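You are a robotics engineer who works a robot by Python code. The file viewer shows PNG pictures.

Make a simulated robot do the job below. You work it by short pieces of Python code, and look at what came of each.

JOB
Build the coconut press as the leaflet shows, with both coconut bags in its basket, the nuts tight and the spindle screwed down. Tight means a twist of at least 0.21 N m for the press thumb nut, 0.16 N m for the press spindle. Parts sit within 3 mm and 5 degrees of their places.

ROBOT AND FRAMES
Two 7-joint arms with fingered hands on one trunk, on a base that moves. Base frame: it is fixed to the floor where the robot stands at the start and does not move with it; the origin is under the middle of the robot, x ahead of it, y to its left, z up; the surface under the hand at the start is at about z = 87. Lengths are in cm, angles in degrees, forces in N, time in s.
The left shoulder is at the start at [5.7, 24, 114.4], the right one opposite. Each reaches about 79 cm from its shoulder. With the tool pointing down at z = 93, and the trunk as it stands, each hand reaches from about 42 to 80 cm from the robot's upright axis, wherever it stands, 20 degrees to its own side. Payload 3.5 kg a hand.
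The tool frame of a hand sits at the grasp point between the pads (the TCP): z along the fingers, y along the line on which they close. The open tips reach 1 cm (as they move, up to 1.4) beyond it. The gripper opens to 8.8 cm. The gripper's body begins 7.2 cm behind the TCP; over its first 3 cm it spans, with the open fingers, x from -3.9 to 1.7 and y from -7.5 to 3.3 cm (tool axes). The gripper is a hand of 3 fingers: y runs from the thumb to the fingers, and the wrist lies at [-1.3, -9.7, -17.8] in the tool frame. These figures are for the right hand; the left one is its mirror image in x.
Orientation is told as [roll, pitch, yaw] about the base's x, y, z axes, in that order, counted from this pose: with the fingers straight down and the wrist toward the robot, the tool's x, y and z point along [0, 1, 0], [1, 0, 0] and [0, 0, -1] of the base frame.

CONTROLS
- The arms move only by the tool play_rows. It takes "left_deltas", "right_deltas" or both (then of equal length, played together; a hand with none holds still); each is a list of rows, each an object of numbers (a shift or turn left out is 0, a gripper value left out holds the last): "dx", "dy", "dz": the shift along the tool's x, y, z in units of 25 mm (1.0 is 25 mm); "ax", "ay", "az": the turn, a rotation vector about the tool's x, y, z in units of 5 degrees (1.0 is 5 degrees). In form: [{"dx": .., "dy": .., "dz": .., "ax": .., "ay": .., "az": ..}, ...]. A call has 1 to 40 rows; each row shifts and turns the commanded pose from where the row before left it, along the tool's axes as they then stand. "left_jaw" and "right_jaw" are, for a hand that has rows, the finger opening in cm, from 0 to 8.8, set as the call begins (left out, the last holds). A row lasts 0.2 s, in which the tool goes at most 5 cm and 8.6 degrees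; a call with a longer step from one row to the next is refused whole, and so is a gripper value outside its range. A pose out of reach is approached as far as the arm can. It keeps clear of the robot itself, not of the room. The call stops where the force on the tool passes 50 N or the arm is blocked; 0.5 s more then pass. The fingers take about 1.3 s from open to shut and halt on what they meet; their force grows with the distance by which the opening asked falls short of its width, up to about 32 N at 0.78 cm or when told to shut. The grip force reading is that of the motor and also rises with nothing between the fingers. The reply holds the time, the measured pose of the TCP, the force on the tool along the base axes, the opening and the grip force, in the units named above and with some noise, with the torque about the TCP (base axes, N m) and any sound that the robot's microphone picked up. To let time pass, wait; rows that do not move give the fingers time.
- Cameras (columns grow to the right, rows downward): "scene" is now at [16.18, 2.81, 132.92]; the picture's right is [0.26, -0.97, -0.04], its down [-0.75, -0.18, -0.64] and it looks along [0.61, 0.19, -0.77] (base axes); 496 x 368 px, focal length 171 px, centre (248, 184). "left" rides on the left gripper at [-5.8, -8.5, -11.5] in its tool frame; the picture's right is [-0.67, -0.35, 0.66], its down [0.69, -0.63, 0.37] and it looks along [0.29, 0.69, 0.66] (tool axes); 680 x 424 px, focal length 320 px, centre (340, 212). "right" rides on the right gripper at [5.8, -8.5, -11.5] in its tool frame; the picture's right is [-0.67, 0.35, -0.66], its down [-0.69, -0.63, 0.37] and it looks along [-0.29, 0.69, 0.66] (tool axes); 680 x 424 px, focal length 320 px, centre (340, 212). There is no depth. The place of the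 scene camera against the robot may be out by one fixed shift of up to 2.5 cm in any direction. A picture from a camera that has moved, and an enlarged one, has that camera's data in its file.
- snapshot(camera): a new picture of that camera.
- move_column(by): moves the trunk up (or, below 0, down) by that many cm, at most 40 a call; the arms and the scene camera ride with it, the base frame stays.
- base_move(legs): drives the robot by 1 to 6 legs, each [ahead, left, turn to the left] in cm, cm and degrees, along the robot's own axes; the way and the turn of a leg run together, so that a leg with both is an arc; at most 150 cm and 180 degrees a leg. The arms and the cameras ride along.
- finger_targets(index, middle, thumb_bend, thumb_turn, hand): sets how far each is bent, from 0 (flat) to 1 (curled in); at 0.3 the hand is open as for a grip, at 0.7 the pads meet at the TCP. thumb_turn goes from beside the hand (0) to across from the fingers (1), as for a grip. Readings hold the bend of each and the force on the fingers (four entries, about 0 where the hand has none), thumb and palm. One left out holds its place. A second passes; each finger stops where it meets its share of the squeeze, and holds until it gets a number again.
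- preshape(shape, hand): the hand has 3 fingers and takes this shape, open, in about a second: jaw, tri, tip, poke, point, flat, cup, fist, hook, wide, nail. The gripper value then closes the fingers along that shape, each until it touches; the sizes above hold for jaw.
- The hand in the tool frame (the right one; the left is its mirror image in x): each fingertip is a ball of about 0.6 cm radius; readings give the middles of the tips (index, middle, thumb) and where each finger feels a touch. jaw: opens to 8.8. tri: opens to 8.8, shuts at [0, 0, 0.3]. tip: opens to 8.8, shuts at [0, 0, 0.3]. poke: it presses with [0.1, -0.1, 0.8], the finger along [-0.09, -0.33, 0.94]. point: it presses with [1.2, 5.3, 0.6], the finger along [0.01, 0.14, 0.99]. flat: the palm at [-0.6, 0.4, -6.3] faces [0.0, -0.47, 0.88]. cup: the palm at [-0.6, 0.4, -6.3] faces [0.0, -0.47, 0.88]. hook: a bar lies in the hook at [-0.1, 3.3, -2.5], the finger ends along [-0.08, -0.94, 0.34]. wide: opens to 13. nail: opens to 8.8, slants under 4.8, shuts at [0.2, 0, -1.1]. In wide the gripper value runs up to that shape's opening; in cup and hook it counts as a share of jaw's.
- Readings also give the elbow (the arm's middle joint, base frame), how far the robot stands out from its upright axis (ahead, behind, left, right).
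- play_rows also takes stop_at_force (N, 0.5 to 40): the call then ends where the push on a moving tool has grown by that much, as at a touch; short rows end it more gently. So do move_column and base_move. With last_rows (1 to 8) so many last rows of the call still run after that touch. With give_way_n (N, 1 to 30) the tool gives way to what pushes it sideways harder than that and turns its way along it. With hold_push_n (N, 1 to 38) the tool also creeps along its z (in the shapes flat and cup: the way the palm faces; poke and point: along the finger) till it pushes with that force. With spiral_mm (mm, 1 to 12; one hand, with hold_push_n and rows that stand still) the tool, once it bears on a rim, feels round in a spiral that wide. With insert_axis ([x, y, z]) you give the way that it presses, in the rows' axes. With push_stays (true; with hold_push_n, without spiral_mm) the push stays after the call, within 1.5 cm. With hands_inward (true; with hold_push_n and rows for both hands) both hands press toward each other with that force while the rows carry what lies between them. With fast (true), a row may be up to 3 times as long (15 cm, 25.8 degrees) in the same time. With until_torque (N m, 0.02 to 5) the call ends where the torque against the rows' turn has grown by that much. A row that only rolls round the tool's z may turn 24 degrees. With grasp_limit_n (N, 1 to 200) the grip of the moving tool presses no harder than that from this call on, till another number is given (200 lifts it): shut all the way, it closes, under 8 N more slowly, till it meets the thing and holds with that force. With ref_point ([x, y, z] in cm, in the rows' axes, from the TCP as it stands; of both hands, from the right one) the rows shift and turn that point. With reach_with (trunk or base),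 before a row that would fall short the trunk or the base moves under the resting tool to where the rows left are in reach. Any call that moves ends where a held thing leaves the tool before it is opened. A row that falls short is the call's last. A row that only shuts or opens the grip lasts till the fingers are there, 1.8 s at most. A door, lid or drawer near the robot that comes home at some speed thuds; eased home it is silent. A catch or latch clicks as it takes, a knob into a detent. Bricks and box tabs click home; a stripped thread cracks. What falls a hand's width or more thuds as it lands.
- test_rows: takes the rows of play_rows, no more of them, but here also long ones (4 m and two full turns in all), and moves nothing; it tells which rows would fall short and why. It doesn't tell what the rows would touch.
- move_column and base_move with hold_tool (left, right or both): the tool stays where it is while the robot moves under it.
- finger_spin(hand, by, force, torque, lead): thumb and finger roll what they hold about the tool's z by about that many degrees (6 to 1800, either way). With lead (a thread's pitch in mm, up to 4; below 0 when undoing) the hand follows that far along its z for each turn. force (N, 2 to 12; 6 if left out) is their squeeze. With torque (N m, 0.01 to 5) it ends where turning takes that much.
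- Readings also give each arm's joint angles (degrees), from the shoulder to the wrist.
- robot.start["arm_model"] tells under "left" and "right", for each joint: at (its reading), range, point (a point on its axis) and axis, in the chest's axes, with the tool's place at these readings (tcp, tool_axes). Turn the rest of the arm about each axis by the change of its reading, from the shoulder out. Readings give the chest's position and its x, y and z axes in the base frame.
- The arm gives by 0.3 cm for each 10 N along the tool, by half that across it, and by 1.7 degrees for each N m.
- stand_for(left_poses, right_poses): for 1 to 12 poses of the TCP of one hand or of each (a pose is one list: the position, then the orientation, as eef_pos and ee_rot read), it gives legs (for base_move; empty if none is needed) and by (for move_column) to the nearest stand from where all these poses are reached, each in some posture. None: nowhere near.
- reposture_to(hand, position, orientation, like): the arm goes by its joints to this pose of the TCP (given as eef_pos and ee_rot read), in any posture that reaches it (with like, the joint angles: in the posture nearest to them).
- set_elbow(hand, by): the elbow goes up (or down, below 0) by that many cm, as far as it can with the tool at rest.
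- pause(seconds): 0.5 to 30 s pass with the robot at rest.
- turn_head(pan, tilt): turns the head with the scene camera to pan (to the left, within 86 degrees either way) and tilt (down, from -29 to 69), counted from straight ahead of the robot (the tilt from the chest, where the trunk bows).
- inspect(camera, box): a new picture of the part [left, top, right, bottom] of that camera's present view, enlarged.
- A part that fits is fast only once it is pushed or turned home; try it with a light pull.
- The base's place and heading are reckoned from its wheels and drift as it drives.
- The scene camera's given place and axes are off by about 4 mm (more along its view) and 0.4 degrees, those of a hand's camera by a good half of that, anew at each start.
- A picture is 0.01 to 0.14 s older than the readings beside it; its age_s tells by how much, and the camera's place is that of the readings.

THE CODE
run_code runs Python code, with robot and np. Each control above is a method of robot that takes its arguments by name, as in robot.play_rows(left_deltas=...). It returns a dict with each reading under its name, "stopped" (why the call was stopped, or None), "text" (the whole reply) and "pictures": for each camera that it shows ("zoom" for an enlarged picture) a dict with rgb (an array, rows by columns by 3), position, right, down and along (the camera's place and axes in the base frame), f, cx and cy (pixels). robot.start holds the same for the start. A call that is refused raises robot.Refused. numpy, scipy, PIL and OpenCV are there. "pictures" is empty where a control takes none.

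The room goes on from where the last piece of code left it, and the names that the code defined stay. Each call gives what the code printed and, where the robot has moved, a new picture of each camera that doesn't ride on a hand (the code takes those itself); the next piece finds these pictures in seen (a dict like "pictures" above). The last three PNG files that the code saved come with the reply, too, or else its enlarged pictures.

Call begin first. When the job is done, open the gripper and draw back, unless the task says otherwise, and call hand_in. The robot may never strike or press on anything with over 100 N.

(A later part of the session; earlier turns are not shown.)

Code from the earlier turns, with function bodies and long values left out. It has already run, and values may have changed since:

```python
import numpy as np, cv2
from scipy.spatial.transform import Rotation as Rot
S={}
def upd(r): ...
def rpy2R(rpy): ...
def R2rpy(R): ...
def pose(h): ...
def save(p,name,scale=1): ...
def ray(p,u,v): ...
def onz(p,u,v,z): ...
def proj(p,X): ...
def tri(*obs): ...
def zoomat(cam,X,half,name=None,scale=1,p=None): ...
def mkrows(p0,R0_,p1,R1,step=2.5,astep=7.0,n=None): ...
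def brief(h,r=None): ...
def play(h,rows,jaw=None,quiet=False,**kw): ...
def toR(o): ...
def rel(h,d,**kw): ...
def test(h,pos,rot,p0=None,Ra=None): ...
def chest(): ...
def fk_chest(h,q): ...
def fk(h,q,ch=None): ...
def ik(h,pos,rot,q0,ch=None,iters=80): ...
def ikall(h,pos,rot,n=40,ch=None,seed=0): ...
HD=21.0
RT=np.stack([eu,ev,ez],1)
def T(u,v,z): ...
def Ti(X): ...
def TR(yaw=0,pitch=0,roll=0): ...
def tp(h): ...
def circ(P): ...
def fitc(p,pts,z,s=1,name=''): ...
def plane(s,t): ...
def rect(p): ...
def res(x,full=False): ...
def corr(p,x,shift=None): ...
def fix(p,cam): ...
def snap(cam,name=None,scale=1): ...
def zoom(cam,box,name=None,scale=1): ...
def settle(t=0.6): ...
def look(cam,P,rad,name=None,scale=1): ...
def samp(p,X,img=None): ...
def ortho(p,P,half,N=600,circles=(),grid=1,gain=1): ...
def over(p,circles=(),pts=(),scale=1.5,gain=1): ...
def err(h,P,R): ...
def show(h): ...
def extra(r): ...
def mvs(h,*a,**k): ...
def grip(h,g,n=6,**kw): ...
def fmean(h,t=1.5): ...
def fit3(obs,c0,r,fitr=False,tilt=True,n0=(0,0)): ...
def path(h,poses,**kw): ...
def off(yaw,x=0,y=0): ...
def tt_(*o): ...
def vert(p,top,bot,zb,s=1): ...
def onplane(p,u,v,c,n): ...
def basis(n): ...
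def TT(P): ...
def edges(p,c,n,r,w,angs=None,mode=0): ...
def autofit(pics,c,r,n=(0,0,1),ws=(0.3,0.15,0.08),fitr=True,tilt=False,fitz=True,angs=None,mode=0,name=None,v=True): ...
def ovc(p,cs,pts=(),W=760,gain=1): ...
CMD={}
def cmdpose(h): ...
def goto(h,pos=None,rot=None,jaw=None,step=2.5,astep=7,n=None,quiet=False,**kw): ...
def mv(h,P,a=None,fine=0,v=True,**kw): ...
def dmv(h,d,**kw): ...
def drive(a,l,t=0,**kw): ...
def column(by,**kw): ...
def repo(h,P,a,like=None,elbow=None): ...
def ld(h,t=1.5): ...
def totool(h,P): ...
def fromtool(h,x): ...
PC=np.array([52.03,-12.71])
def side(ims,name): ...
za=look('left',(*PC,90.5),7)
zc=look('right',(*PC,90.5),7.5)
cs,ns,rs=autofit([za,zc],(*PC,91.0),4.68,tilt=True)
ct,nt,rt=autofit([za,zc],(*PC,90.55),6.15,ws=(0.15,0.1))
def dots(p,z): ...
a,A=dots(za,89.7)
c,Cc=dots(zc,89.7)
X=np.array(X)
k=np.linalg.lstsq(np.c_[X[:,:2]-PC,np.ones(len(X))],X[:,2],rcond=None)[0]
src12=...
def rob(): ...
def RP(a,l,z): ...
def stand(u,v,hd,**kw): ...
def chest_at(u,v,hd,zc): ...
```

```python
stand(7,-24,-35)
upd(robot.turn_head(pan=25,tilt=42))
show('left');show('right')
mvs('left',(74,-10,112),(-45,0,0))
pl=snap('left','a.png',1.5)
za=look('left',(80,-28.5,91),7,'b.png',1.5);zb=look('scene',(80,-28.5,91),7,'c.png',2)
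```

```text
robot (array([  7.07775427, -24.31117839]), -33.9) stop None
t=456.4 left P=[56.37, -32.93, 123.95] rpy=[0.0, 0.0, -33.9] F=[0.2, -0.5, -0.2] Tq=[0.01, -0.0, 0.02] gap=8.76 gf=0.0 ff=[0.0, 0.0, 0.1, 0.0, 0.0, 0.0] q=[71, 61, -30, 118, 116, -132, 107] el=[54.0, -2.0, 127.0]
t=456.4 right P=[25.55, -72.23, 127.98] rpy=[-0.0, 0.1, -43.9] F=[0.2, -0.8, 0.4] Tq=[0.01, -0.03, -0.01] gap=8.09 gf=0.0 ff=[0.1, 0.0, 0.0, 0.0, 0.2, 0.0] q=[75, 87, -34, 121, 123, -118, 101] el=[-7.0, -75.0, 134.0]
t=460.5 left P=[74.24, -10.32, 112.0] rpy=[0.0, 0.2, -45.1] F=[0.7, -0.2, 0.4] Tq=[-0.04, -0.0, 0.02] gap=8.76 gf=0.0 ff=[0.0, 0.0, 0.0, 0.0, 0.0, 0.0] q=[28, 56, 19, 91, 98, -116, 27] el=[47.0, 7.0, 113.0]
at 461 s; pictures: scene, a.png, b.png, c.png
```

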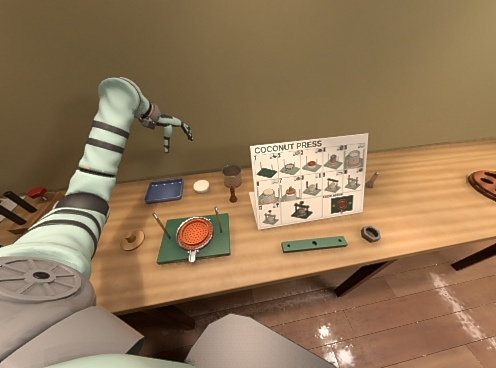

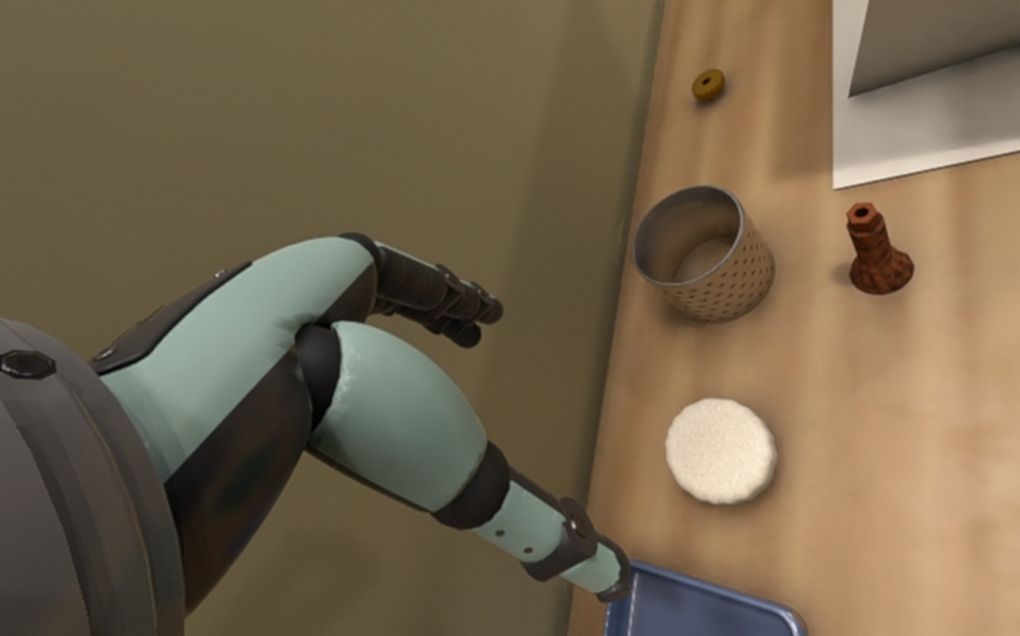

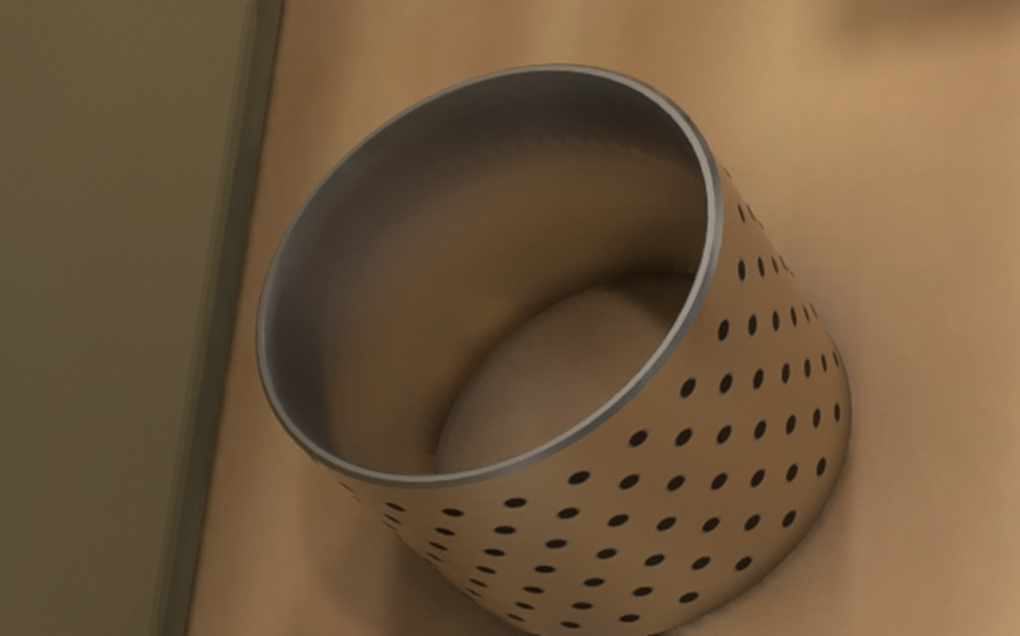

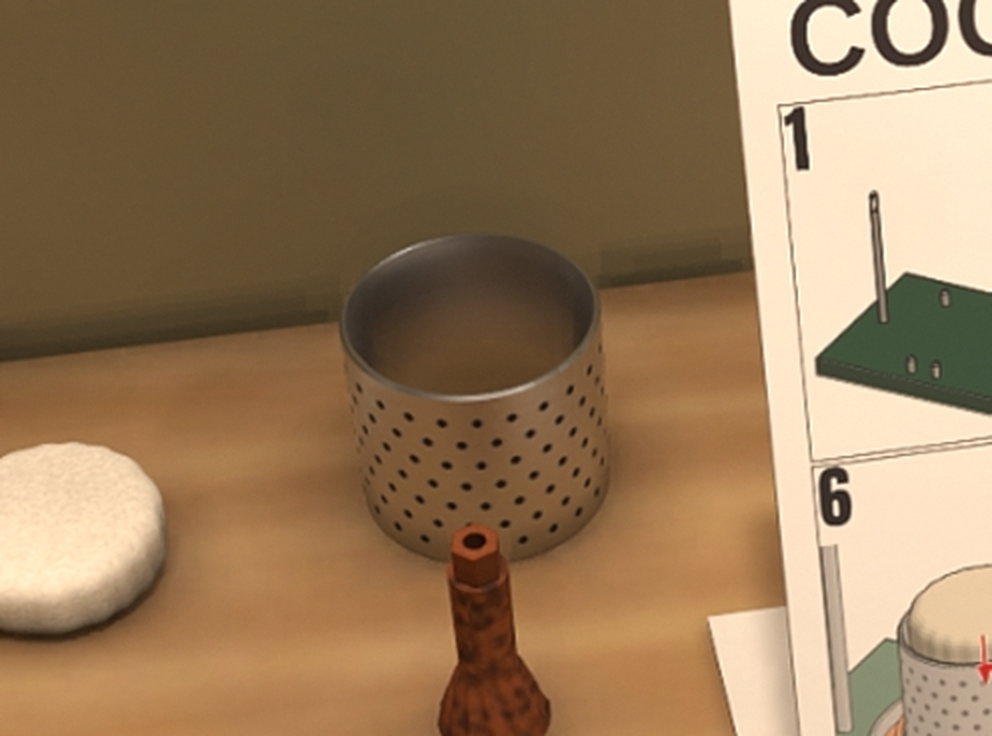

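```python
cb,_,rb=fit3([(za,1.5,[(257,340),(330,175),(560,64),(680,108),(723,220),(640,395),(420,488),(300,440)]),(zb,2,[(340,325),(380,262),(480,234),(570,260),(601,310),(560,375),(470,402),(380,378)])],(80,-28.5,95),4.05,fitr=True,tilt=False)
cb,_,rb=autofit([za,zb],cb,rb,ws=(0.1,0.08))
fitc(za,[(265,340),(335,181),(560,70),(709,220),(625,390),(420,477)],cb[2],1.5,'inner')
print('cone top',tt_((pl,862,212,1.5),(zb,474,540,2)),'nut1',Ti(onz(pl,706/1.5,81/1.5,88.2)).round(1),'foot corner',Ti(onz(pl,833/1.5,189/1.5,87)).round(1),'strut',Ti(onz(pl,849/1.5,97/1.5,87.1)).round(1),'wall',Ti(onz(pl,600/1.5,430/1.5,87)).round(1))
ps=snap('scene');zl=look('scene',(62,-36,102),18,'a.png',2)
zg=look('left',(78,-14,88.5),5,'b.png',1.5);zh=look('scene',(78,-14,88.5),5,'c.png',2)
r=upd(robot.set_elbow(hand='left',by=18));extra(r);settle();show('left')
```

```text
c [ 78.56 -27.38  94.17] n [0. 0. 1.] tilt 0.0 dia 8.37 maxres 0.392
fit c [ 78.67 -27.4   94.16] n [0. 0. 1.] dia 8.38 inl 74 / 136
inner c [ 78.4  -27.18] dia 7.98 err 0.07
cone top (array([ 67.79, -26.56,  94.67]), [0.21, 0.21]) nut1 [ 81.2 -48.2  88.2] foot corner [ 70.6 -33.5  87. ] strut [ 69.6 -41.8  87.1] wall [ 87.4 -13.2  87. ]
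t=466.7 left P=[74.25, -10.33, 111.99] rpy=[0.0, 0.2, -45.1] F=[-0.2, -0.2, -0.7] Tq=[0.01, -0.0, -0.04] gap=8.76 gf=0.0 ff=[0.0, 0.0, 0.0, 0.0, 0.0, 0.0] q=[37, 96, -34, 91, 117, -61, 12] el=[45.0, 15.0, 130.0]
at 467 s; pictures: scene, a.png, b.png, c.png
```

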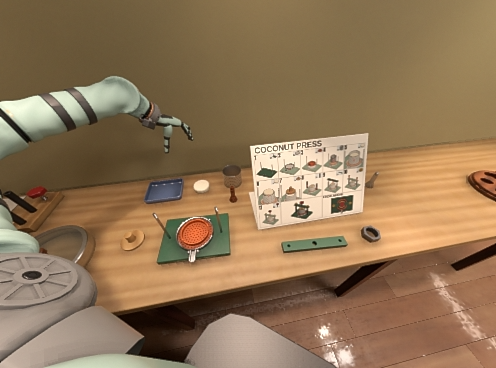

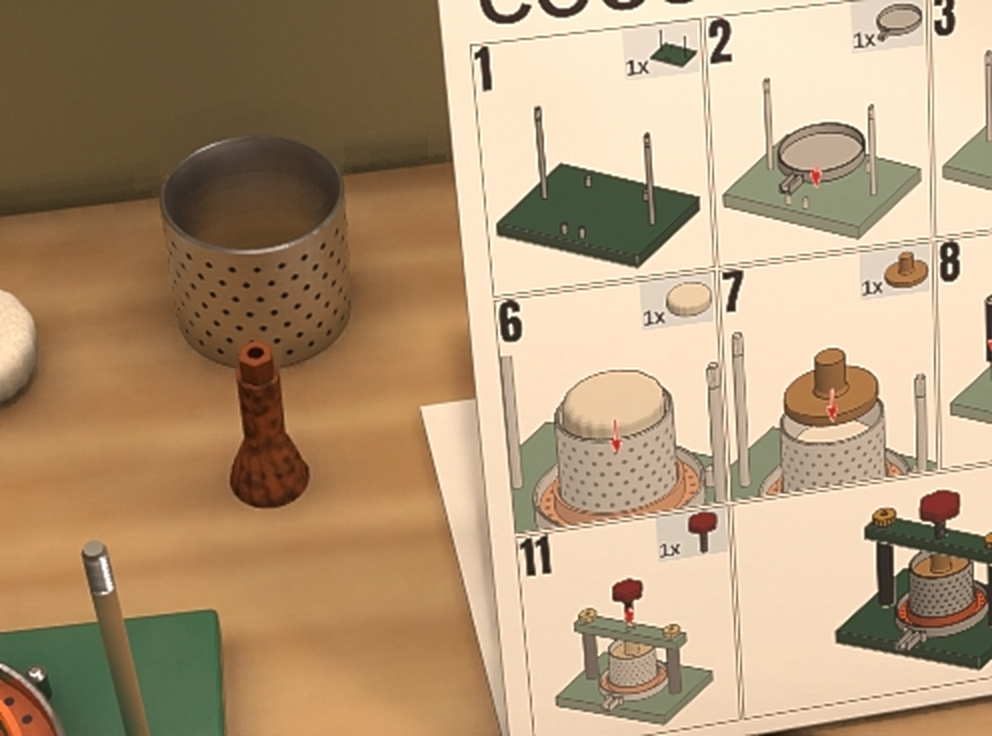

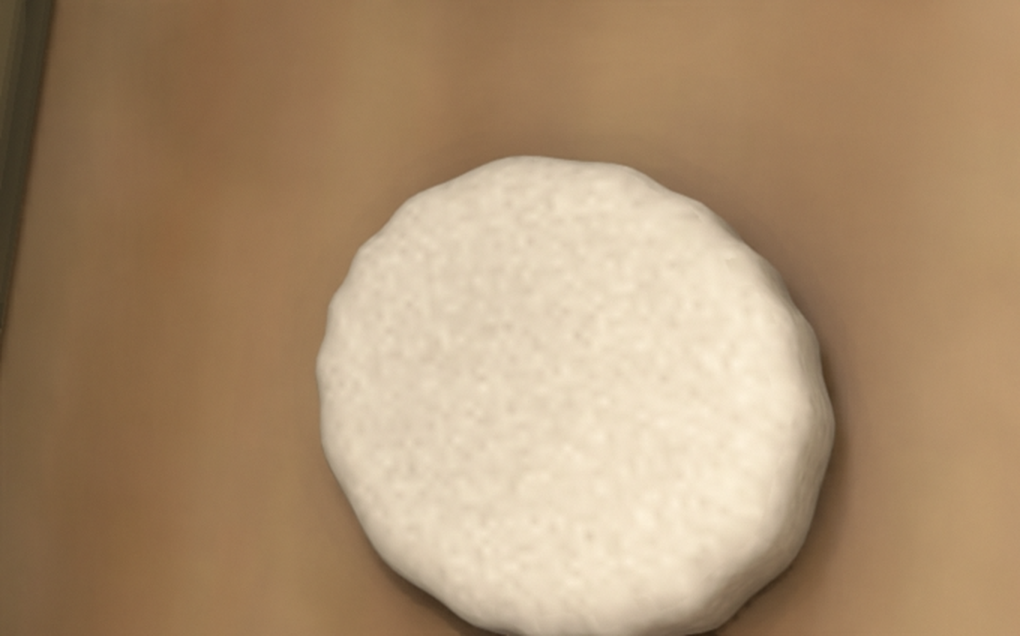

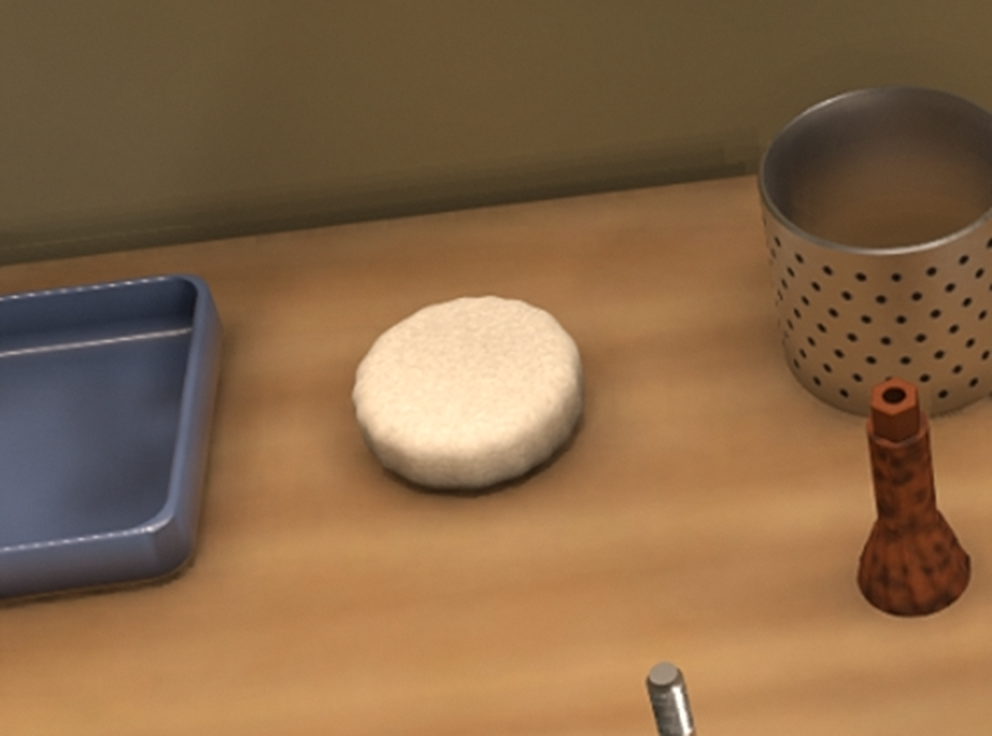

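```python
dl=RT@SH-Rot.from_euler('z',S['robot x, y, heading'][2],degrees=True).as_matrix()@SH
zb2=dict(zb);zb2['position']=zb['position']+dl
print(Ti(dl))
for z_ in (zb,zb2):
    print('cone top',tt_((pl,862,212,1.5),(z_,474,540,2)),'foot',tt_((pl,833,189,1.5),(z_,708,617,2)))
    fit3([(za,1.5,[(257,340),(330,175),(560,64),(680,108),(723,220),(640,395),(420,488),(300,440)]),(z_,2,[(340,325),(380,262),(480,234),(570,260),(601,310),(560,375),(470,402),(380,378)])],(80,-28.5,95),4.05,fitr=True,tilt=False)
fitc(za,[(257,340),(330,175),(560,64),(680,108),(723,220),(640,395),(420,488),(300,440)],94.4,1.5)
fitc(za,[(851,400),(800,535),(700,613),(640,634),(840,350)],86.9,1.5)
```

```text
[-2.83992637e-01  2.44794403e-01 -2.22044605e-16]
cone top (array([ 67.79, -26.56,  94.67]), [0.21, 0.21]) foot (array([ 70.68, -33.75,  87.02]), [0.21, 0.21])
c [ 78.56 -27.38  94.17] n [0. 0. 1.] tilt 0.0 dia 8.37 maxres 0.392
cone top (array([ 67.71, -26.43,  94.62]), [0.05, 0.05]) foot (array([ 70.6 , -33.63,  86.97]), [0.06, 0.06])
c [ 78.47 -27.26  94.1 ] n [0. 0. 1.] tilt 0.0 dia 8.37 maxres 0.219
 c [ 78.26 -26.99] dia 8.29 err 0.04
 c [ 78.56 -27.27] dia 8.65 err 0.01
at 467 s; pictures: none, as the robot has not moved
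```

```python
src13=r'''
def fix(p,cam):
    return corr(p,CAL[cam],RT@SH if cam=='scene' else None)
def seg(P,a,b):
    d=b-a;t=np.clip(((P-a)@d)/(d@d),0,1);return np.linalg.norm(P-(a+np.outer(t,d)),axis=1)
def obstacles():
    o={}
    s,t=np.meshgrid(np.linspace(0,1,31),np.linspace(-76.4,-33.7,43))
    o['leaflet']=np.c_[(51.3+15.2*s).ravel(),t.ravel(),(87+26.4*s).ravel()]
    a,b=np.meshgrid(np.linspace(0,1,16),np.linspace(0,1,16))
    g=lambda v:np.c_[(51.3+(18.3*(1-b)+11.5*b)*1*(a*(1-b)+b)).ravel(),np.full(a.size,v),(87+20*b).ravel()]
    o['strut']=np.vstack([g(-41.8),g(-68.3)])
    z=np.linspace(89,103.3,15)
    o['rods']=np.vstack([np.c_[0*z+52.4,0*z-3.8,z],np.c_[0*z+51.6,0*z-21.5,z]])
    z=np.linspace(87,94.7,8)
    o['cones']=np.vstack([np.c_[0*z+67.7,0*z-26.4,z],np.c_[0*z+65,0*z-89.5,z]])
    return o
OBS=obstacles()
def clear(h,q=None,ch=None,v=True):
    q=S[h+'_joint angles'] if q is None else q
    p,R,pts,ax=fk(h,q,ch);sx=1 if h=='right' else -1
    tl=lambda x,y,z:Ti(p+R@np.array([sx*x,y,z]))
    sh,el,wr=Ti(pts[1]),Ti(pts[3]),Ti(pts[5])
    caps={'upper':(sh,el,6.5),'fore':(el,wr,5.0),'wrist':(wr,tl(-1.3,-4.5,-12.5),4.6),'hand':(tl(-1,-3,-10),tl(-0.5,2,-7),2.6),'cam':(tl(6,-8.7,-12),tl(6.6,-10,-13.3),2.4),'camarm':(tl(6,-9.5,-13),tl(0,-6,-13),1.2)}
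    out=[]
    for k,(a,b,r) in caps.items():
        for n,P in OBS.items(): out.append((round(float(seg(P,a,b).min()-r),1),k,n))
        out.append((round(float(87.5-max(a[0],b[0])-r),1),k,'wall'))
        if max(a[0],b[0])>30: out.append((round(float(min(a[2],b[2])-r-87),1),k,'table'))
    out.sort()
    if v: print('   clear',out[:4])
    return out
'''
open('/workdir/lib.py','a').write(src13); exec(src13)
upd(robot.preshape(shape='wide',hand='left'))
grip('left',9.7,n=3)
C=np.array([78.42,-27.2]);yw=-42
P=C+off(yw,x=-0.1)
mvs('left',(*P,106),yw);clear('left')
mvs('left',(*P,98),yw);clear('left')
za=look('left',(*C,93),6);zb=look('scene',(*C,93),7)
cb,_,rb=autofit([za,zb],(*C,94.15),4.17,ws=(0.3,0.15,0.08),name='a.png')
```

```text
t=471.5 left P=[74.24, -10.33, 111.99] rpy=[0.0, 0.2, -45.1] F=[-0.1, 0.0, -0.2] Tq=[0.0, -0.02, -0.02] gap=9.64 gf=0.1 ff=[0.0, 0.1, 0.1, 0.0, 0.0, 0.1] q=[37, 96, -34, 91, 117, -61, 12] el=[45.0, 15.0, 130.0]
   tips [[-0.44, 5.36, -0.05], [0.85, 5.42, 0.04], [-0.06, -5.44, -0.12]]
t=474.6 left P=[78.57, -27.25, 106.23] rpy=[-0.1, 0.0, -42.1] F=[0.2, -0.2, -0.3] Tq=[0.01, 0.01, 0.01] gap=9.62 gf=0.1 ff=[0.0, 0.1, 0.0, 0.1, 0.0, 0.0] q=[58, 64, -46, 75, 91, -68, 31] el=[53.0, 1.0, 123.0]
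   clear [(4.8, 'hand', 'wall'), (7.1, 'cam', 'leaflet'), (7.1, 'wrist', 'wall'), (9.2, 'camarm', 'leaflet')]
t=476.5 left P=[78.61, -27.4, 98.13] rpy=[-0.1, 0.0, -42.1] F=[-0.7, -0.3, -0.6] Tq=[0.02, -0.02, -0.01] gap=9.62 gf=0.0 ff=[0.1, 0.0, 0.1, 0.0, 0.1, 0.1] q=[52, 59, -47, 70, 84, -58, 27] el=[52.0, 1.0, 119.0]
   clear [(4.8, 'hand', 'wall'), (5.8, 'cam', 'leaflet'), (7.1, 'wrist', 'wall'), (7.3, 'camarm', 'leaflet')]
fit c [ 78.31 -27.09  94.29] n [0. 0. 1.] dia 8.01 inl 94 / 143
at 477 s; pictures: scene, a.png
```

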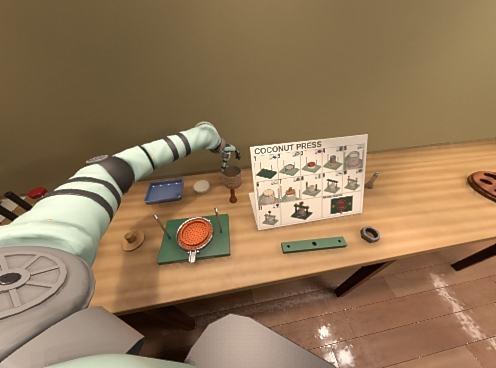

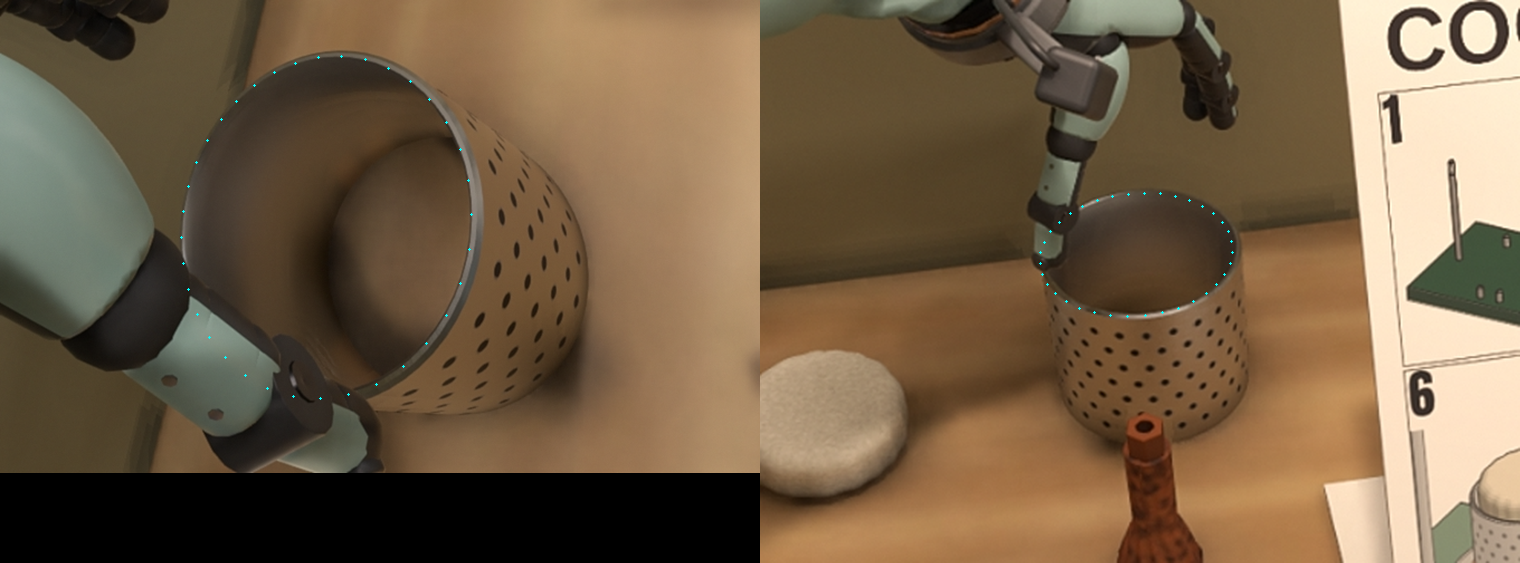

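```python
src14=r'''
def trim(h,P,a=None,tol=0.07,n=3,v=True):
    "bring the measured pose to P"
    R=cmdpose(h)[1] if a is None else (np.array(a) if np.shape(a)==(3,3) else TR(*np.atleast_1d(a)))
    for i in range(n):
        e=np.array(P)-Ti(pose(h)[0])
        if np.linalg.norm(e)<tol: break
        p,Rm=pose(h);CMD[h]=(p+TT(e)*0.25,cmdpose(h)[1])
        r=goto(h,T(*P),R,n=1,quiet=True);extra(r);settle(0.5)
    if v: show(h)
'''
open('/workdir/lib.py','a').write(src14); exec(src14)
C=np.array([78.35,-27.12]);P=C+off(yw,x=-0.1)
trim('left',(*P,97),yw)
mv('left',(*P,93.85),yw,step=0.3,stop_at_force=3)
grip('left',0,grasp_limit_n=20,n=6)
ld('left',0.5)
dmv('left',(0,0,2),step=0.4)
ld('left',1)
za=look('left',(*C,94),6);zb=look('scene',(*C,94),7)
cb,nb,rb=autofit([za,zb],fromtool('left',(0.05,-0.2,-0.4)),4.0,tilt=True,ws=(0.3,0.15,0.08),name='a.png')
```

```text
t=482.0 left P=[78.18, -27.17, 97.08] rpy=[-0.1, 0.0, -42.1] F=[-0.3, 0.4, 0.2] Tq=[-0.04, -0.01, -0.01] gap=9.62 gf=0.0 ff=[0.0, 0.1, 0.0, 0.0, 0.0, 0.0] q=[50, 59, -47, 71, 82, -57, 27] el=[52.0, 1.0, 118.0]
t=485.2 left P=[78.32, -27.0, 93.86] rpy=[-0.1, 0.0, -42.1] F=[0.1, 0.4, -0.2] Tq=[-0.03, -0.02, -0.01] gap=9.62 gf=0.0 ff=[0.0, 0.1, 0.0, 0.0, 0.0, 0.0] q=[49, 56, -48, 67, 80, -53, 24] el=[52.0, 0.0, 117.0]
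t=487.3 left P=[78.33, -27.13, 94.01] rpy=[0.0, -0.2, -42.0] F=[1.3, -2.1, 2.4] Tq=[-0.08, -0.07, 0.02] gap=8.05 gf=19.9 ff=[15.9, 8.4, 0.0, 0.0, 21.9, 0.0] q=[49, 56, -48, 67, 80, -53, 24] el=[52.0, 0.0, 117.0]
   tips [[-0.5, 4.87, 0.34], [1.02, 4.46, 0.42], [-0.03, -4.61, 0.15]]
meanF [ 0.72 -1.07  2.66] Tq [-0.11 -0.07  0.02] ff [15.9, 8.4, 0.0, 0.0, 21.7, 0.0] touch [[-0.42, 4.25, -0.49], [0.91, 4.22, 0.37], [-0.06, -4.06, -0.53]]
t=489.7 left P=[78.17, -27.26, 95.85] rpy=[-0.1, 0.1, -42.0] F=[0.4, -0.1, -2.1] Tq=[-0.07, -0.02, 0.02] gap=7.97 gf=19.8 ff=[13.6, 9.3, 0.0, 0.1, 22.6, 0.0] q=[50, 58, -47, 69, 82, -56, 26] el=[51.0, 1.0, 118.0]
meanF [ 0.16 -0.21 -1.48] Tq [-0.01  0.03 -0.03] ff [12.4, 9.8, 0.0, 0.1, 21.7, 0.1] touch [[-0.53, 4.23, -0.44], [0.76, 4.14, 0.37], [-0.05, -4.05, -0.48]]
fit c [ 78.09 -27.06  96.21] n [-0.026 -0.038  0.999] dia 7.85 inl 91 / 144
at 491 s; pictures: scene, a.png
```

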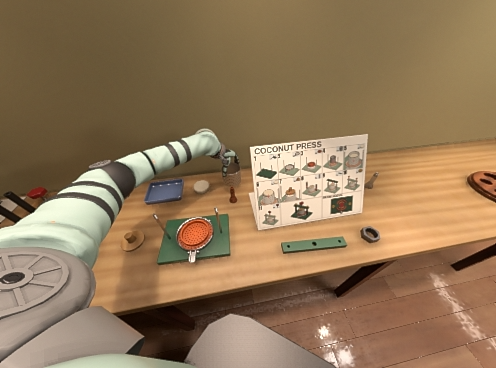

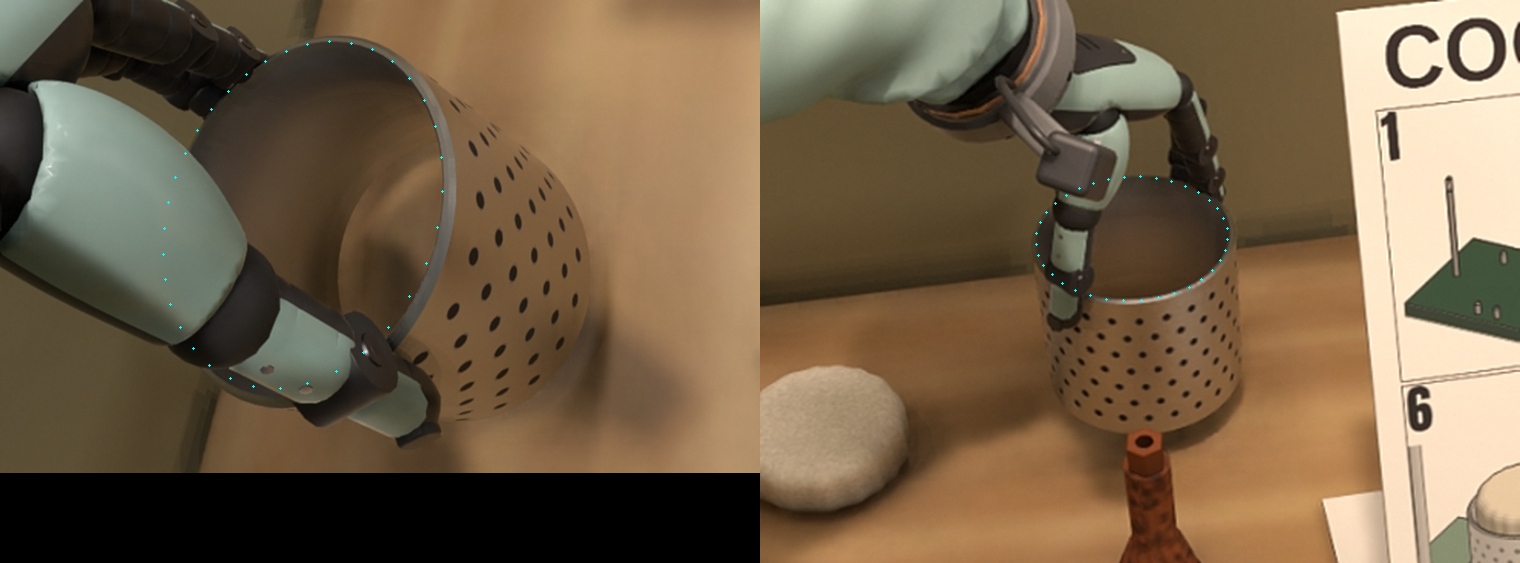

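```python
o_b=totool('left',cb);print(o_b)
zb=look('scene',(*PC,91),9)
ct,_,_=autofit([zb],(*PC,90.6),6.13,fitz=False,ws=(0.6,0.3,0.1))
cs,_,_=autofit([zb],(*ct[:2],91.05),4.65,fitz=False,ws=(0.2,0.1),name='a.png')
mvs('left',(*P,112),yw);clear('left')
test('left',T(*ct[:2],112),TR(-30))
o=ikall('left',T(*ct[:2],97),TR(-30),n=20);print([(x[0],x[1],Ti(x[2]).round(0).tolist()) for x in o[:4]])
```

```text
[ 0.09620035 -0.19806638 -0.35730384]
fit c [ 52.1  -12.06  90.6 ] n [0. 0. 1.] dia 12.2 inl 62 / 84
fit c [ 52.11 -12.08  91.05] n [0. 0. 1.] dia 9.01 inl 40 / 68
t=495.5 left P=[78.33, -26.94, 112.11] rpy=[-0.1, 0.1, -42.0] F=[-0.4, 0.5, -1.9] Tq=[-0.02, 0.02, -0.01] gap=7.97 gf=19.8 ff=[12.4, 9.6, 0.0, 0.0, 21.4, 0.0] q=[62, 67, -44, 76, 96, -76, 34] el=[53.0, 2.0, 125.0]
   clear [(5.2, 'hand', 'wall'), (7.5, 'wrist', 'wall'), (10.9, 'fore', 'wall'), (11.3, 'cam', 'leaflet')]
left hand would fall short: row 8 (row 8: joint 2, 4 at its end (1 is at the shoulder); short by 1.9 cm and 1.0 degrees; another posture of the arm reaches the last pose; with reach_with the robot looks for a place from which the rows are in reach)
left fingertips at the last pose, as now bent (base frame): [[57.5, 6.1, 111.5], [57.5, 7.6, 111.5], [48.4, 8.0, 111.6]]
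[(4.0, [-18.0, 43.0, 10.0, 140.0, 63.0, -96.0, 55.0], [29.0, 16.0, 105.0]), (3.0, [-14.0, 27.0, 16.0, 141.0, 65.0, -108.0, 46.0], [25.0, 10.0, 100.0]), (1.0, [41.0, 105.0, -79.0, 143.0, 31.0, -53.0, 108.0], [42.0, 16.0, 133.0]), (1.0, [17.0, -22.0, 53.0, 142.0, 55.0, -138.0, 5.0], [24.0, -18.0, 99.0])]
at 496 s; pictures: scene, a.png
```

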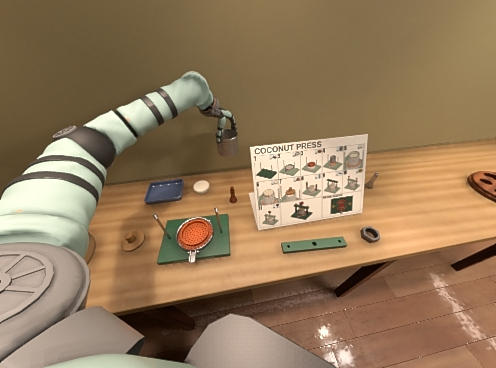

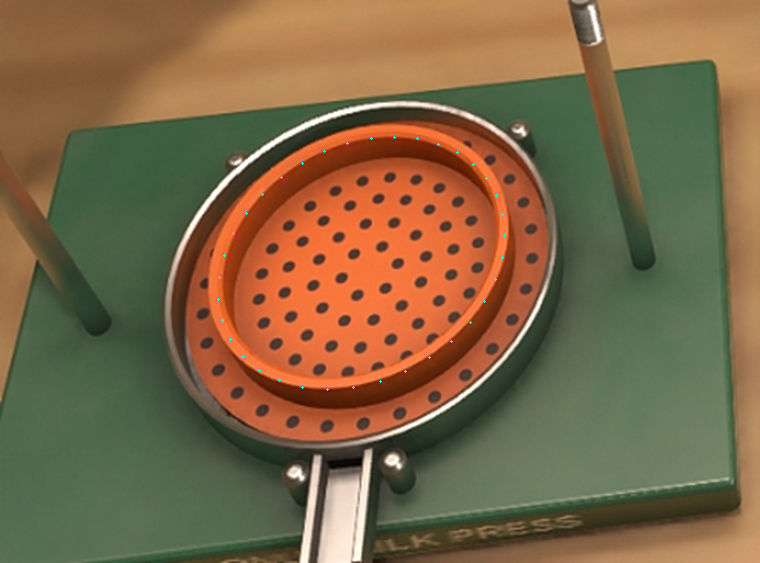

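```python
mvs('left',(68,-15,114),yw)
stand(1,-10,0)
upd(robot.turn_head(pan=0,tilt=45))
show('left');show('right')
zb=look('scene',(*PC,91),9)
ct,_,_=autofit([zb],(*ct[:2],90.6),6.13,fitz=False,ws=(0.9,0.5,0.3,0.1),name='a.png')
snap('left','b.png')
```

```text
t=499.9 left P=[67.84, -15.01, 114.06] rpy=[-0.1, 0.0, -42.0] F=[-1.3, 0.1, -1.1] Tq=[0.01, 0.01, -0.01] gap=8.03 gf=19.7 ff=[10.5, 10.1, 0.1, 0.0, 20.0, 0.0] q=[45, 103, -40, 110, 108, -59, 36] el=[43.0, 15.0, 133.0]
robot (array([ 1.36187846, -9.73462311]), -0.1999999999999993) stop None
t=505.0 left P=[46.48, 31.56, 113.94] rpy=[-0.1, 0.1, -8.2] F=[-0.2, 0.8, -1.3] Tq=[-0.02, 0.06, -0.02] gap=8.01 gf=19.8 ff=[10.3, 10.3, 0.0, 0.0, 19.6, 0.0] q=[45, 103, -40, 110, 108, -59, 36] el=[10.0, 43.0, 133.0]
t=505.0 right P=[42.85, -39.56, 128.04] rpy=[-0.1, 0.0, -10.3] F=[-0.3, -0.7, 0.3] Tq=[-0.01, -0.03, 0.01] gap=8.09 gf=0.1 ff=[0.0, 0.0, 0.0, 0.0, 0.1, 0.0] q=[76, 87, -34, 120, 124, -119, 101] el=[18.0, -60.0, 134.0]
fit c [ 52.01 -12.49  90.6 ] n [0. 0. 1.] dia 12.19 inl 59 / 84
at 505 s; pictures: scene, a.png, b.png
```

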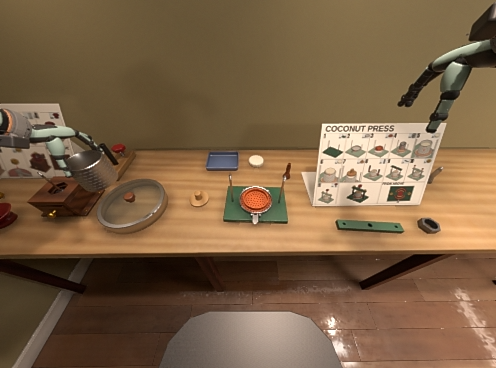

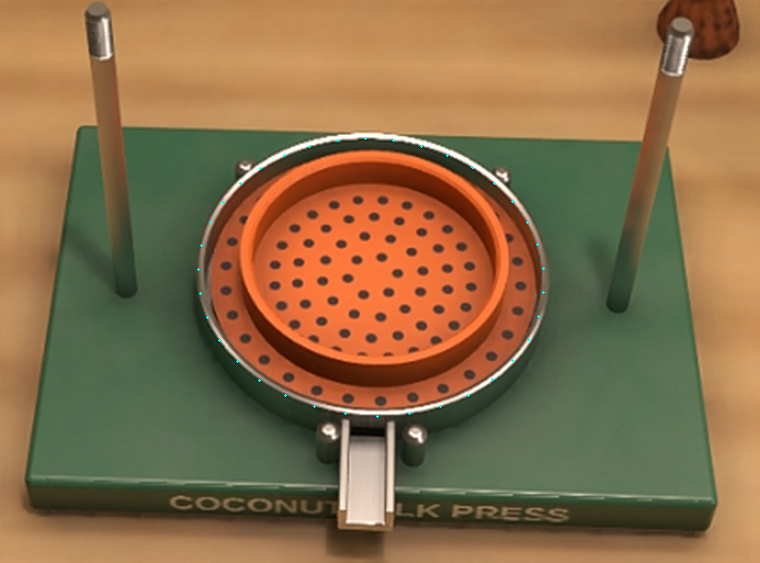

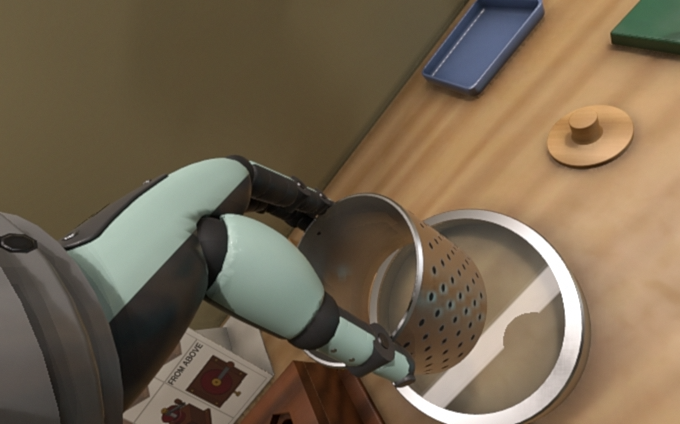

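```python
PC=ct[:2].copy()
yw=-20;R=TR(yw)
Pt=np.r_[PC,99.8]-Ti(R@o_b)
mvs('left',(Pt[0],Pt[1],114),R)
mvs('left',Pt,R,step=1.5);clear('left')
mvs('right',(46,-37,116),(20,0,0))
mvs('right',(47,-36,106),(45,0,0));clear('right')
za=look('left',(*PC,95),7);zb=look('scene',(*PC,95),8);zc=look('right',(*PC,95),8)
cb,nb,rb=autofit([za,zb,zc],fromtool('left',o_b),4.0,tilt=True)
cl,nl,rl=autofit([za,zb,zc],cb-7.3*nb,4.15,n=nb,ws=(0.4,0.2,0.1))
side([ovc(p,[(cb,nb,rb),(cl,nl,rl)]) for p in (za,zb,zc)],'a.png')
```

```text
t=512.7 left P=[52.25, -12.67, 114.16] rpy=[0.2, -0.1, -20.1] F=[0.0, 0.0, -1.1] Tq=[0.05, -0.01, 0.02] gap=8.05 gf=19.9 ff=[9.3, 10.2, 0.1, 0.1, 18.8, 0.0] q=[86, 33, -62, 95, 86, -96, 88] el=[35.0, 19.0, 127.0]
t=515.7 left P=[52.03, -12.68, 99.46] rpy=[0.2, -0.1, -20.1] F=[0.2, -0.6, -1.9] Tq=[-0.02, 0.01, -0.01] gap=8.04 gf=19.9 ff=[8.9, 9.8, 0.0, 0.0, 18.7, 0.1] q=[70, 28, -68, 93, 65, -84, 86] el=[33.0, 19.0, 118.0]
   clear [(6.8, 'hand', 'rods'), (7.0, 'wrist', 'rods'), (12.0, 'cam', 'rods'), (12.0, 'camarm', 'rods')]
t=518.4 right P=[45.9, -37.09, 116.03] rpy=[0.1, 0.2, 20.2] F=[0.6, -0.2, 0.0] Tq=[-0.03, -0.01, 0.01] gap=8.09 gf=0.1 ff=[0.1, 0.0, 0.0, 0.0, 0.0, 0.0] q=[46, 77, -22, 121, 104, -93, 58] el=[18.0, -61.0, 124.0]
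t=520.5 right P=[47.01, -35.98, 105.73] rpy=[-0.2, -0.2, 44.8] F=[0.3, 0.2, 0.5] Tq=[-0.02, -0.0, 0.03] gap=8.09 gf=0.1 ff=[0.0, 0.1, 0.0, 0.0, 0.0, 0.0] q=[33, 64, -20, 112, 102, -83, 18] el=[18.0, -59.0, 116.0]
   clear [(12.9, 'hand', 'leaflet'), (14.4, 'hand', 'strut'), (14.5, 'hand', 'rods'), (17.2, 'wrist', 'leaflet')]
fit c [ 51.86 -12.58  99.81] n [-0.023  0.029  0.999] dia 7.98 inl 119 / 204
fit c [ 52.04 -12.84  92.39] n [-0.023  0.029  0.999] dia 8.39 inl 96 / 211
at 521 s; pictures: scene, a.png
```

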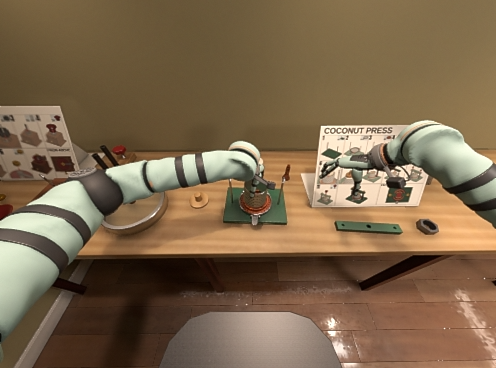

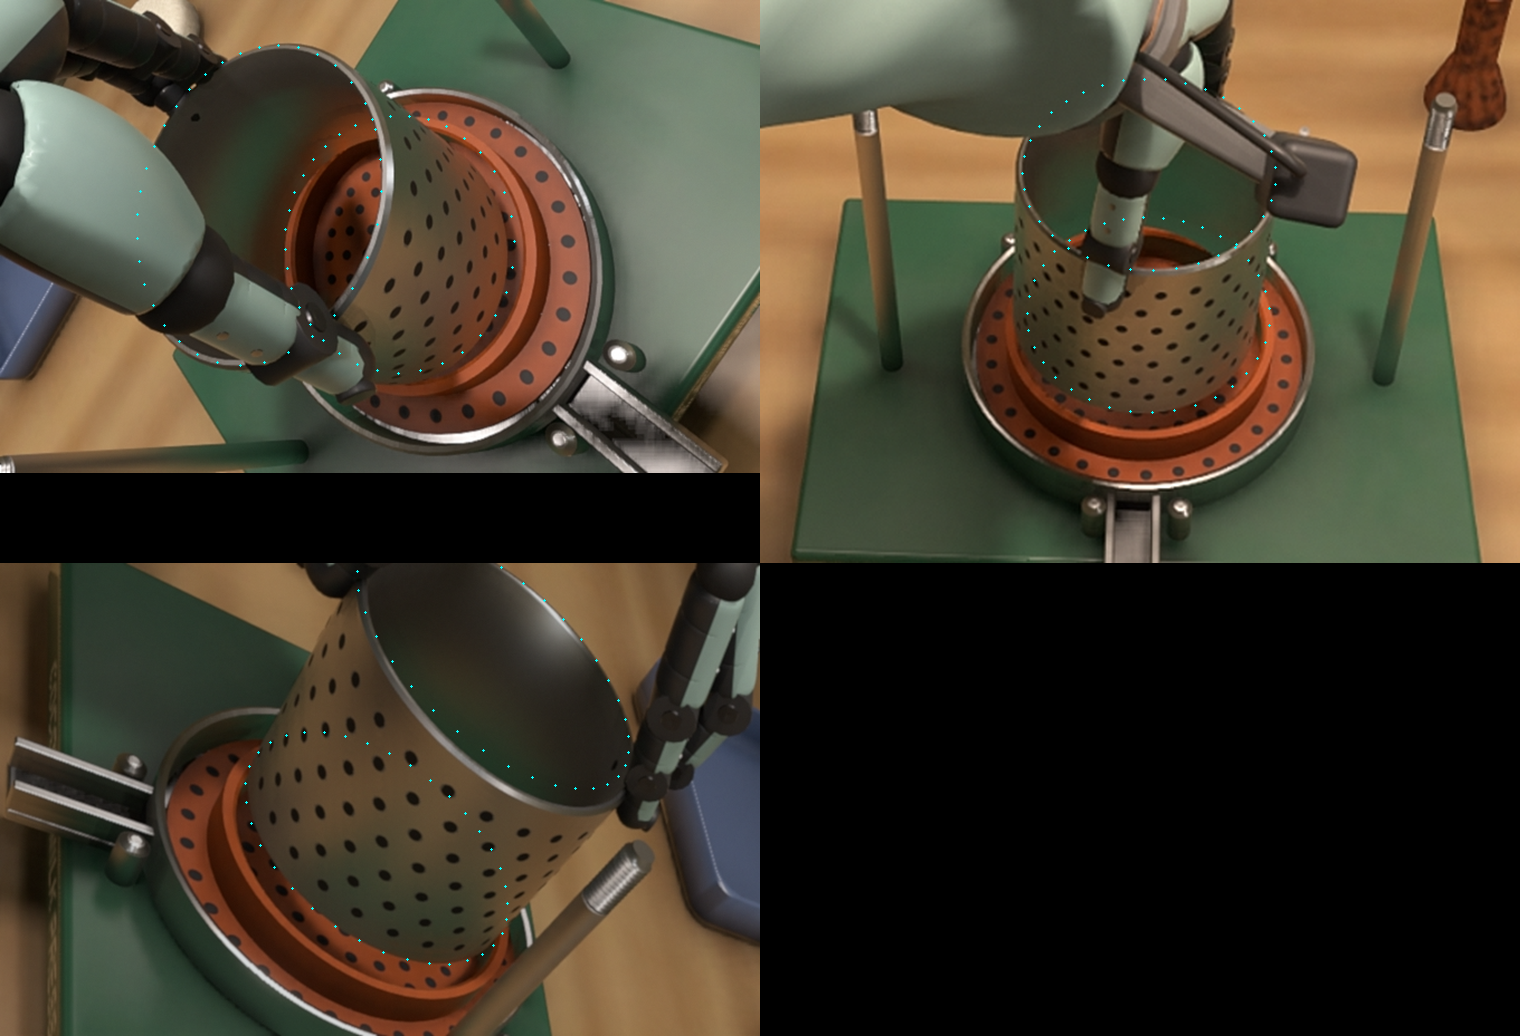

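```python
dmv('left',(0.0,0.3,-0.8),step=0.5)
za=look('left',(*PC,93),7);zb=look('scene',(*PC,93),8);zc=look('right',(*PC,93),8)
cl,nl,rl=autofit([za,zb,zc],cl+np.array([0,0.3,-0.8]),4.15,n=nb,ws=(0.2,0.1))
dmv('left',(0,0,-2.3),step=0.15,stop_at_force=4.5)
ld('left',0.6)
za=look('left',(*PC,93),7);zb=look('scene',(*PC,93),8);zc=look('right',(*PC,93),8)
side([ovc(p,[]) for p in (za,zb,zc)],'a.png')
```

```text
t=524.0 left P=[52.01, -12.29, 98.75] rpy=[0.2, -0.1, -20.1] F=[-0.8, 0.4, -1.3] Tq=[0.03, -0.0, -0.03] gap=8.07 gf=20.0 ff=[9.8, 10.2, 0.0, 0.0, 19.3, 0.1] q=[69, 28, -68, 93, 64, -84, 86] el=[33.0, 19.0, 117.0]
fit c [ 52.04 -12.54  91.52] n [-0.023  0.029  0.999] dia 8.31 inl 77 / 205
   !! stopped in row 4 (left hand): the force on the tool changed by as much as was asked; the commanded pose now lies on the row's line, as far along as the tool got
t=526.2 left P=[52.01, -12.32, 98.61] rpy=[0.2, 0.0, -20.1] F=[1.0, -0.3, 1.5] Tq=[0.02, 0.06, -0.03] gap=8.08 gf=19.5 ff=[10.5, 10.3, 0.0, 0.1, 19.6, 0.1] q=[69, 28, -68, 93, 64, -84, 85] el=[33.0, 19.0, 117.0]
meanF [ 0.97 -0.41  2.03] Tq [ 0.    0.06 -0.01] ff [10.6, 10.5, 0.0, 0.0, 19.5, 0.1] touch [[-0.5, 4.33, -0.34], [0.88, 4.22, 0.4], [-0.11, -4.13, -0.47]]
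at 527 s; pictures: scene, a.png
```

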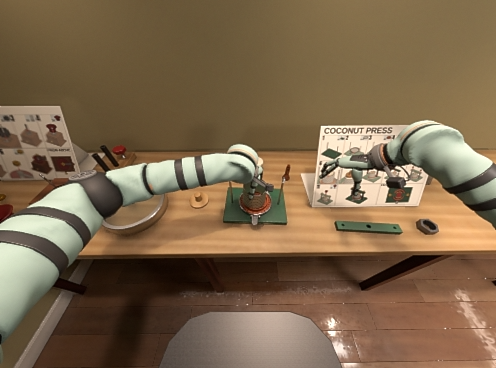

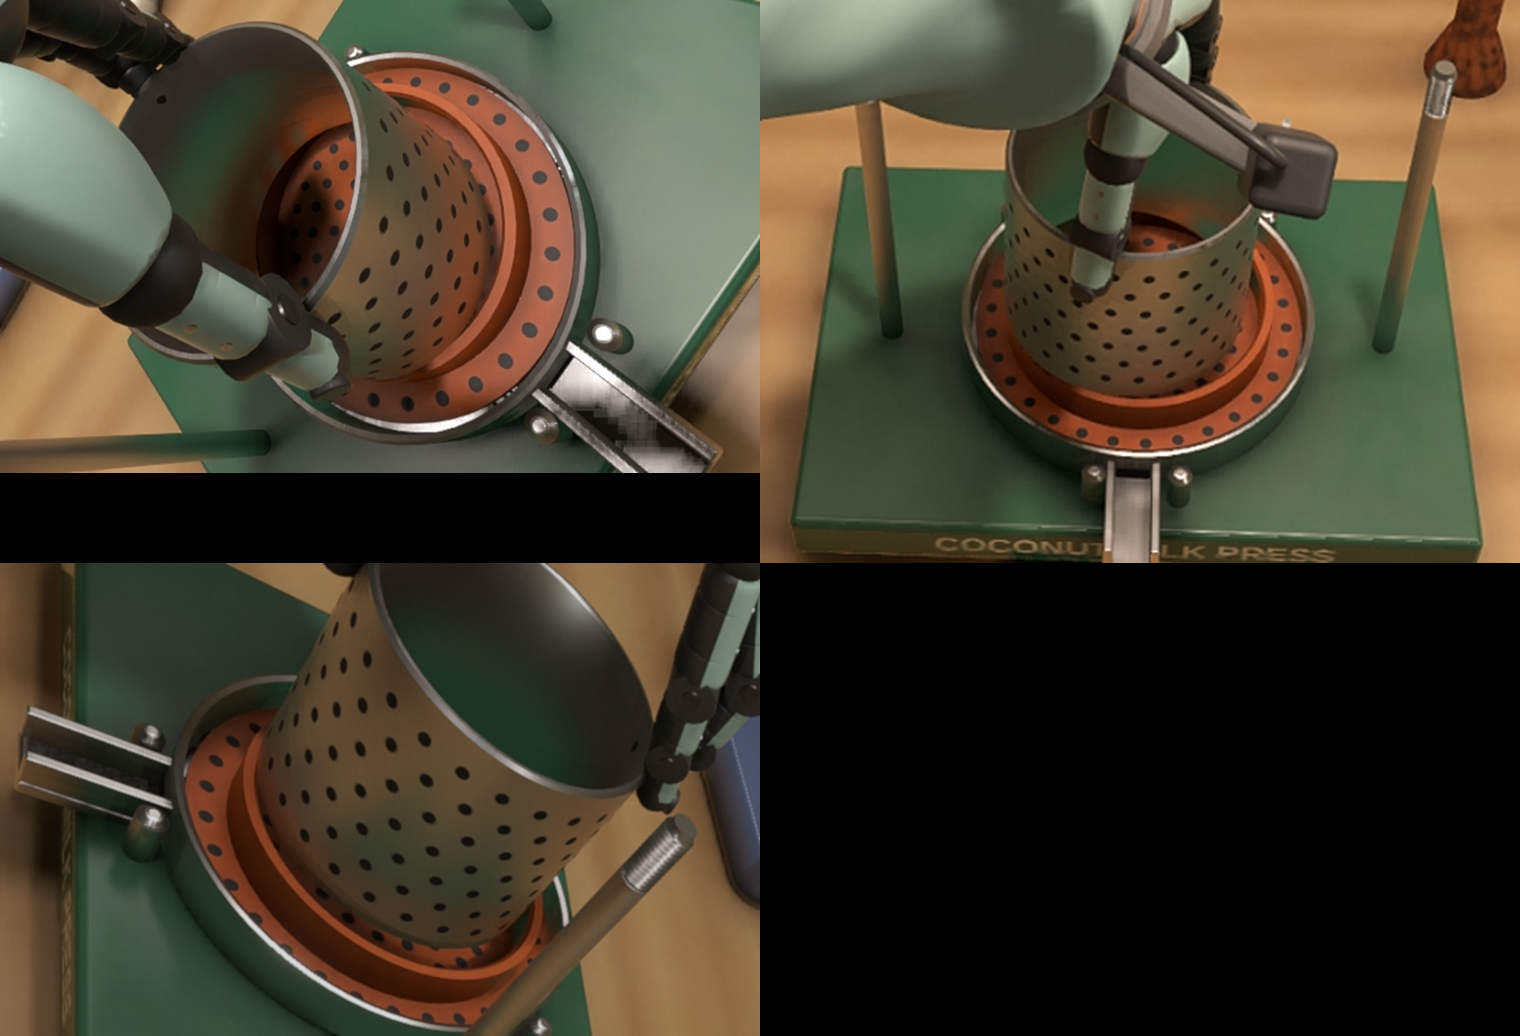

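```python
za=look('left',(*PC,91),5.5);zb=look('scene',(*PC,91),5.5);zc=look('right',(*PC,91),5.5)
side([ortho(p,(*PC,91.15),5.5,N=700,circles=[(*PC,4.25)],gain=1.3) for p in (za,zb,zc)],'a.png')
```

```text
at 529 s; pictures: a.png
```

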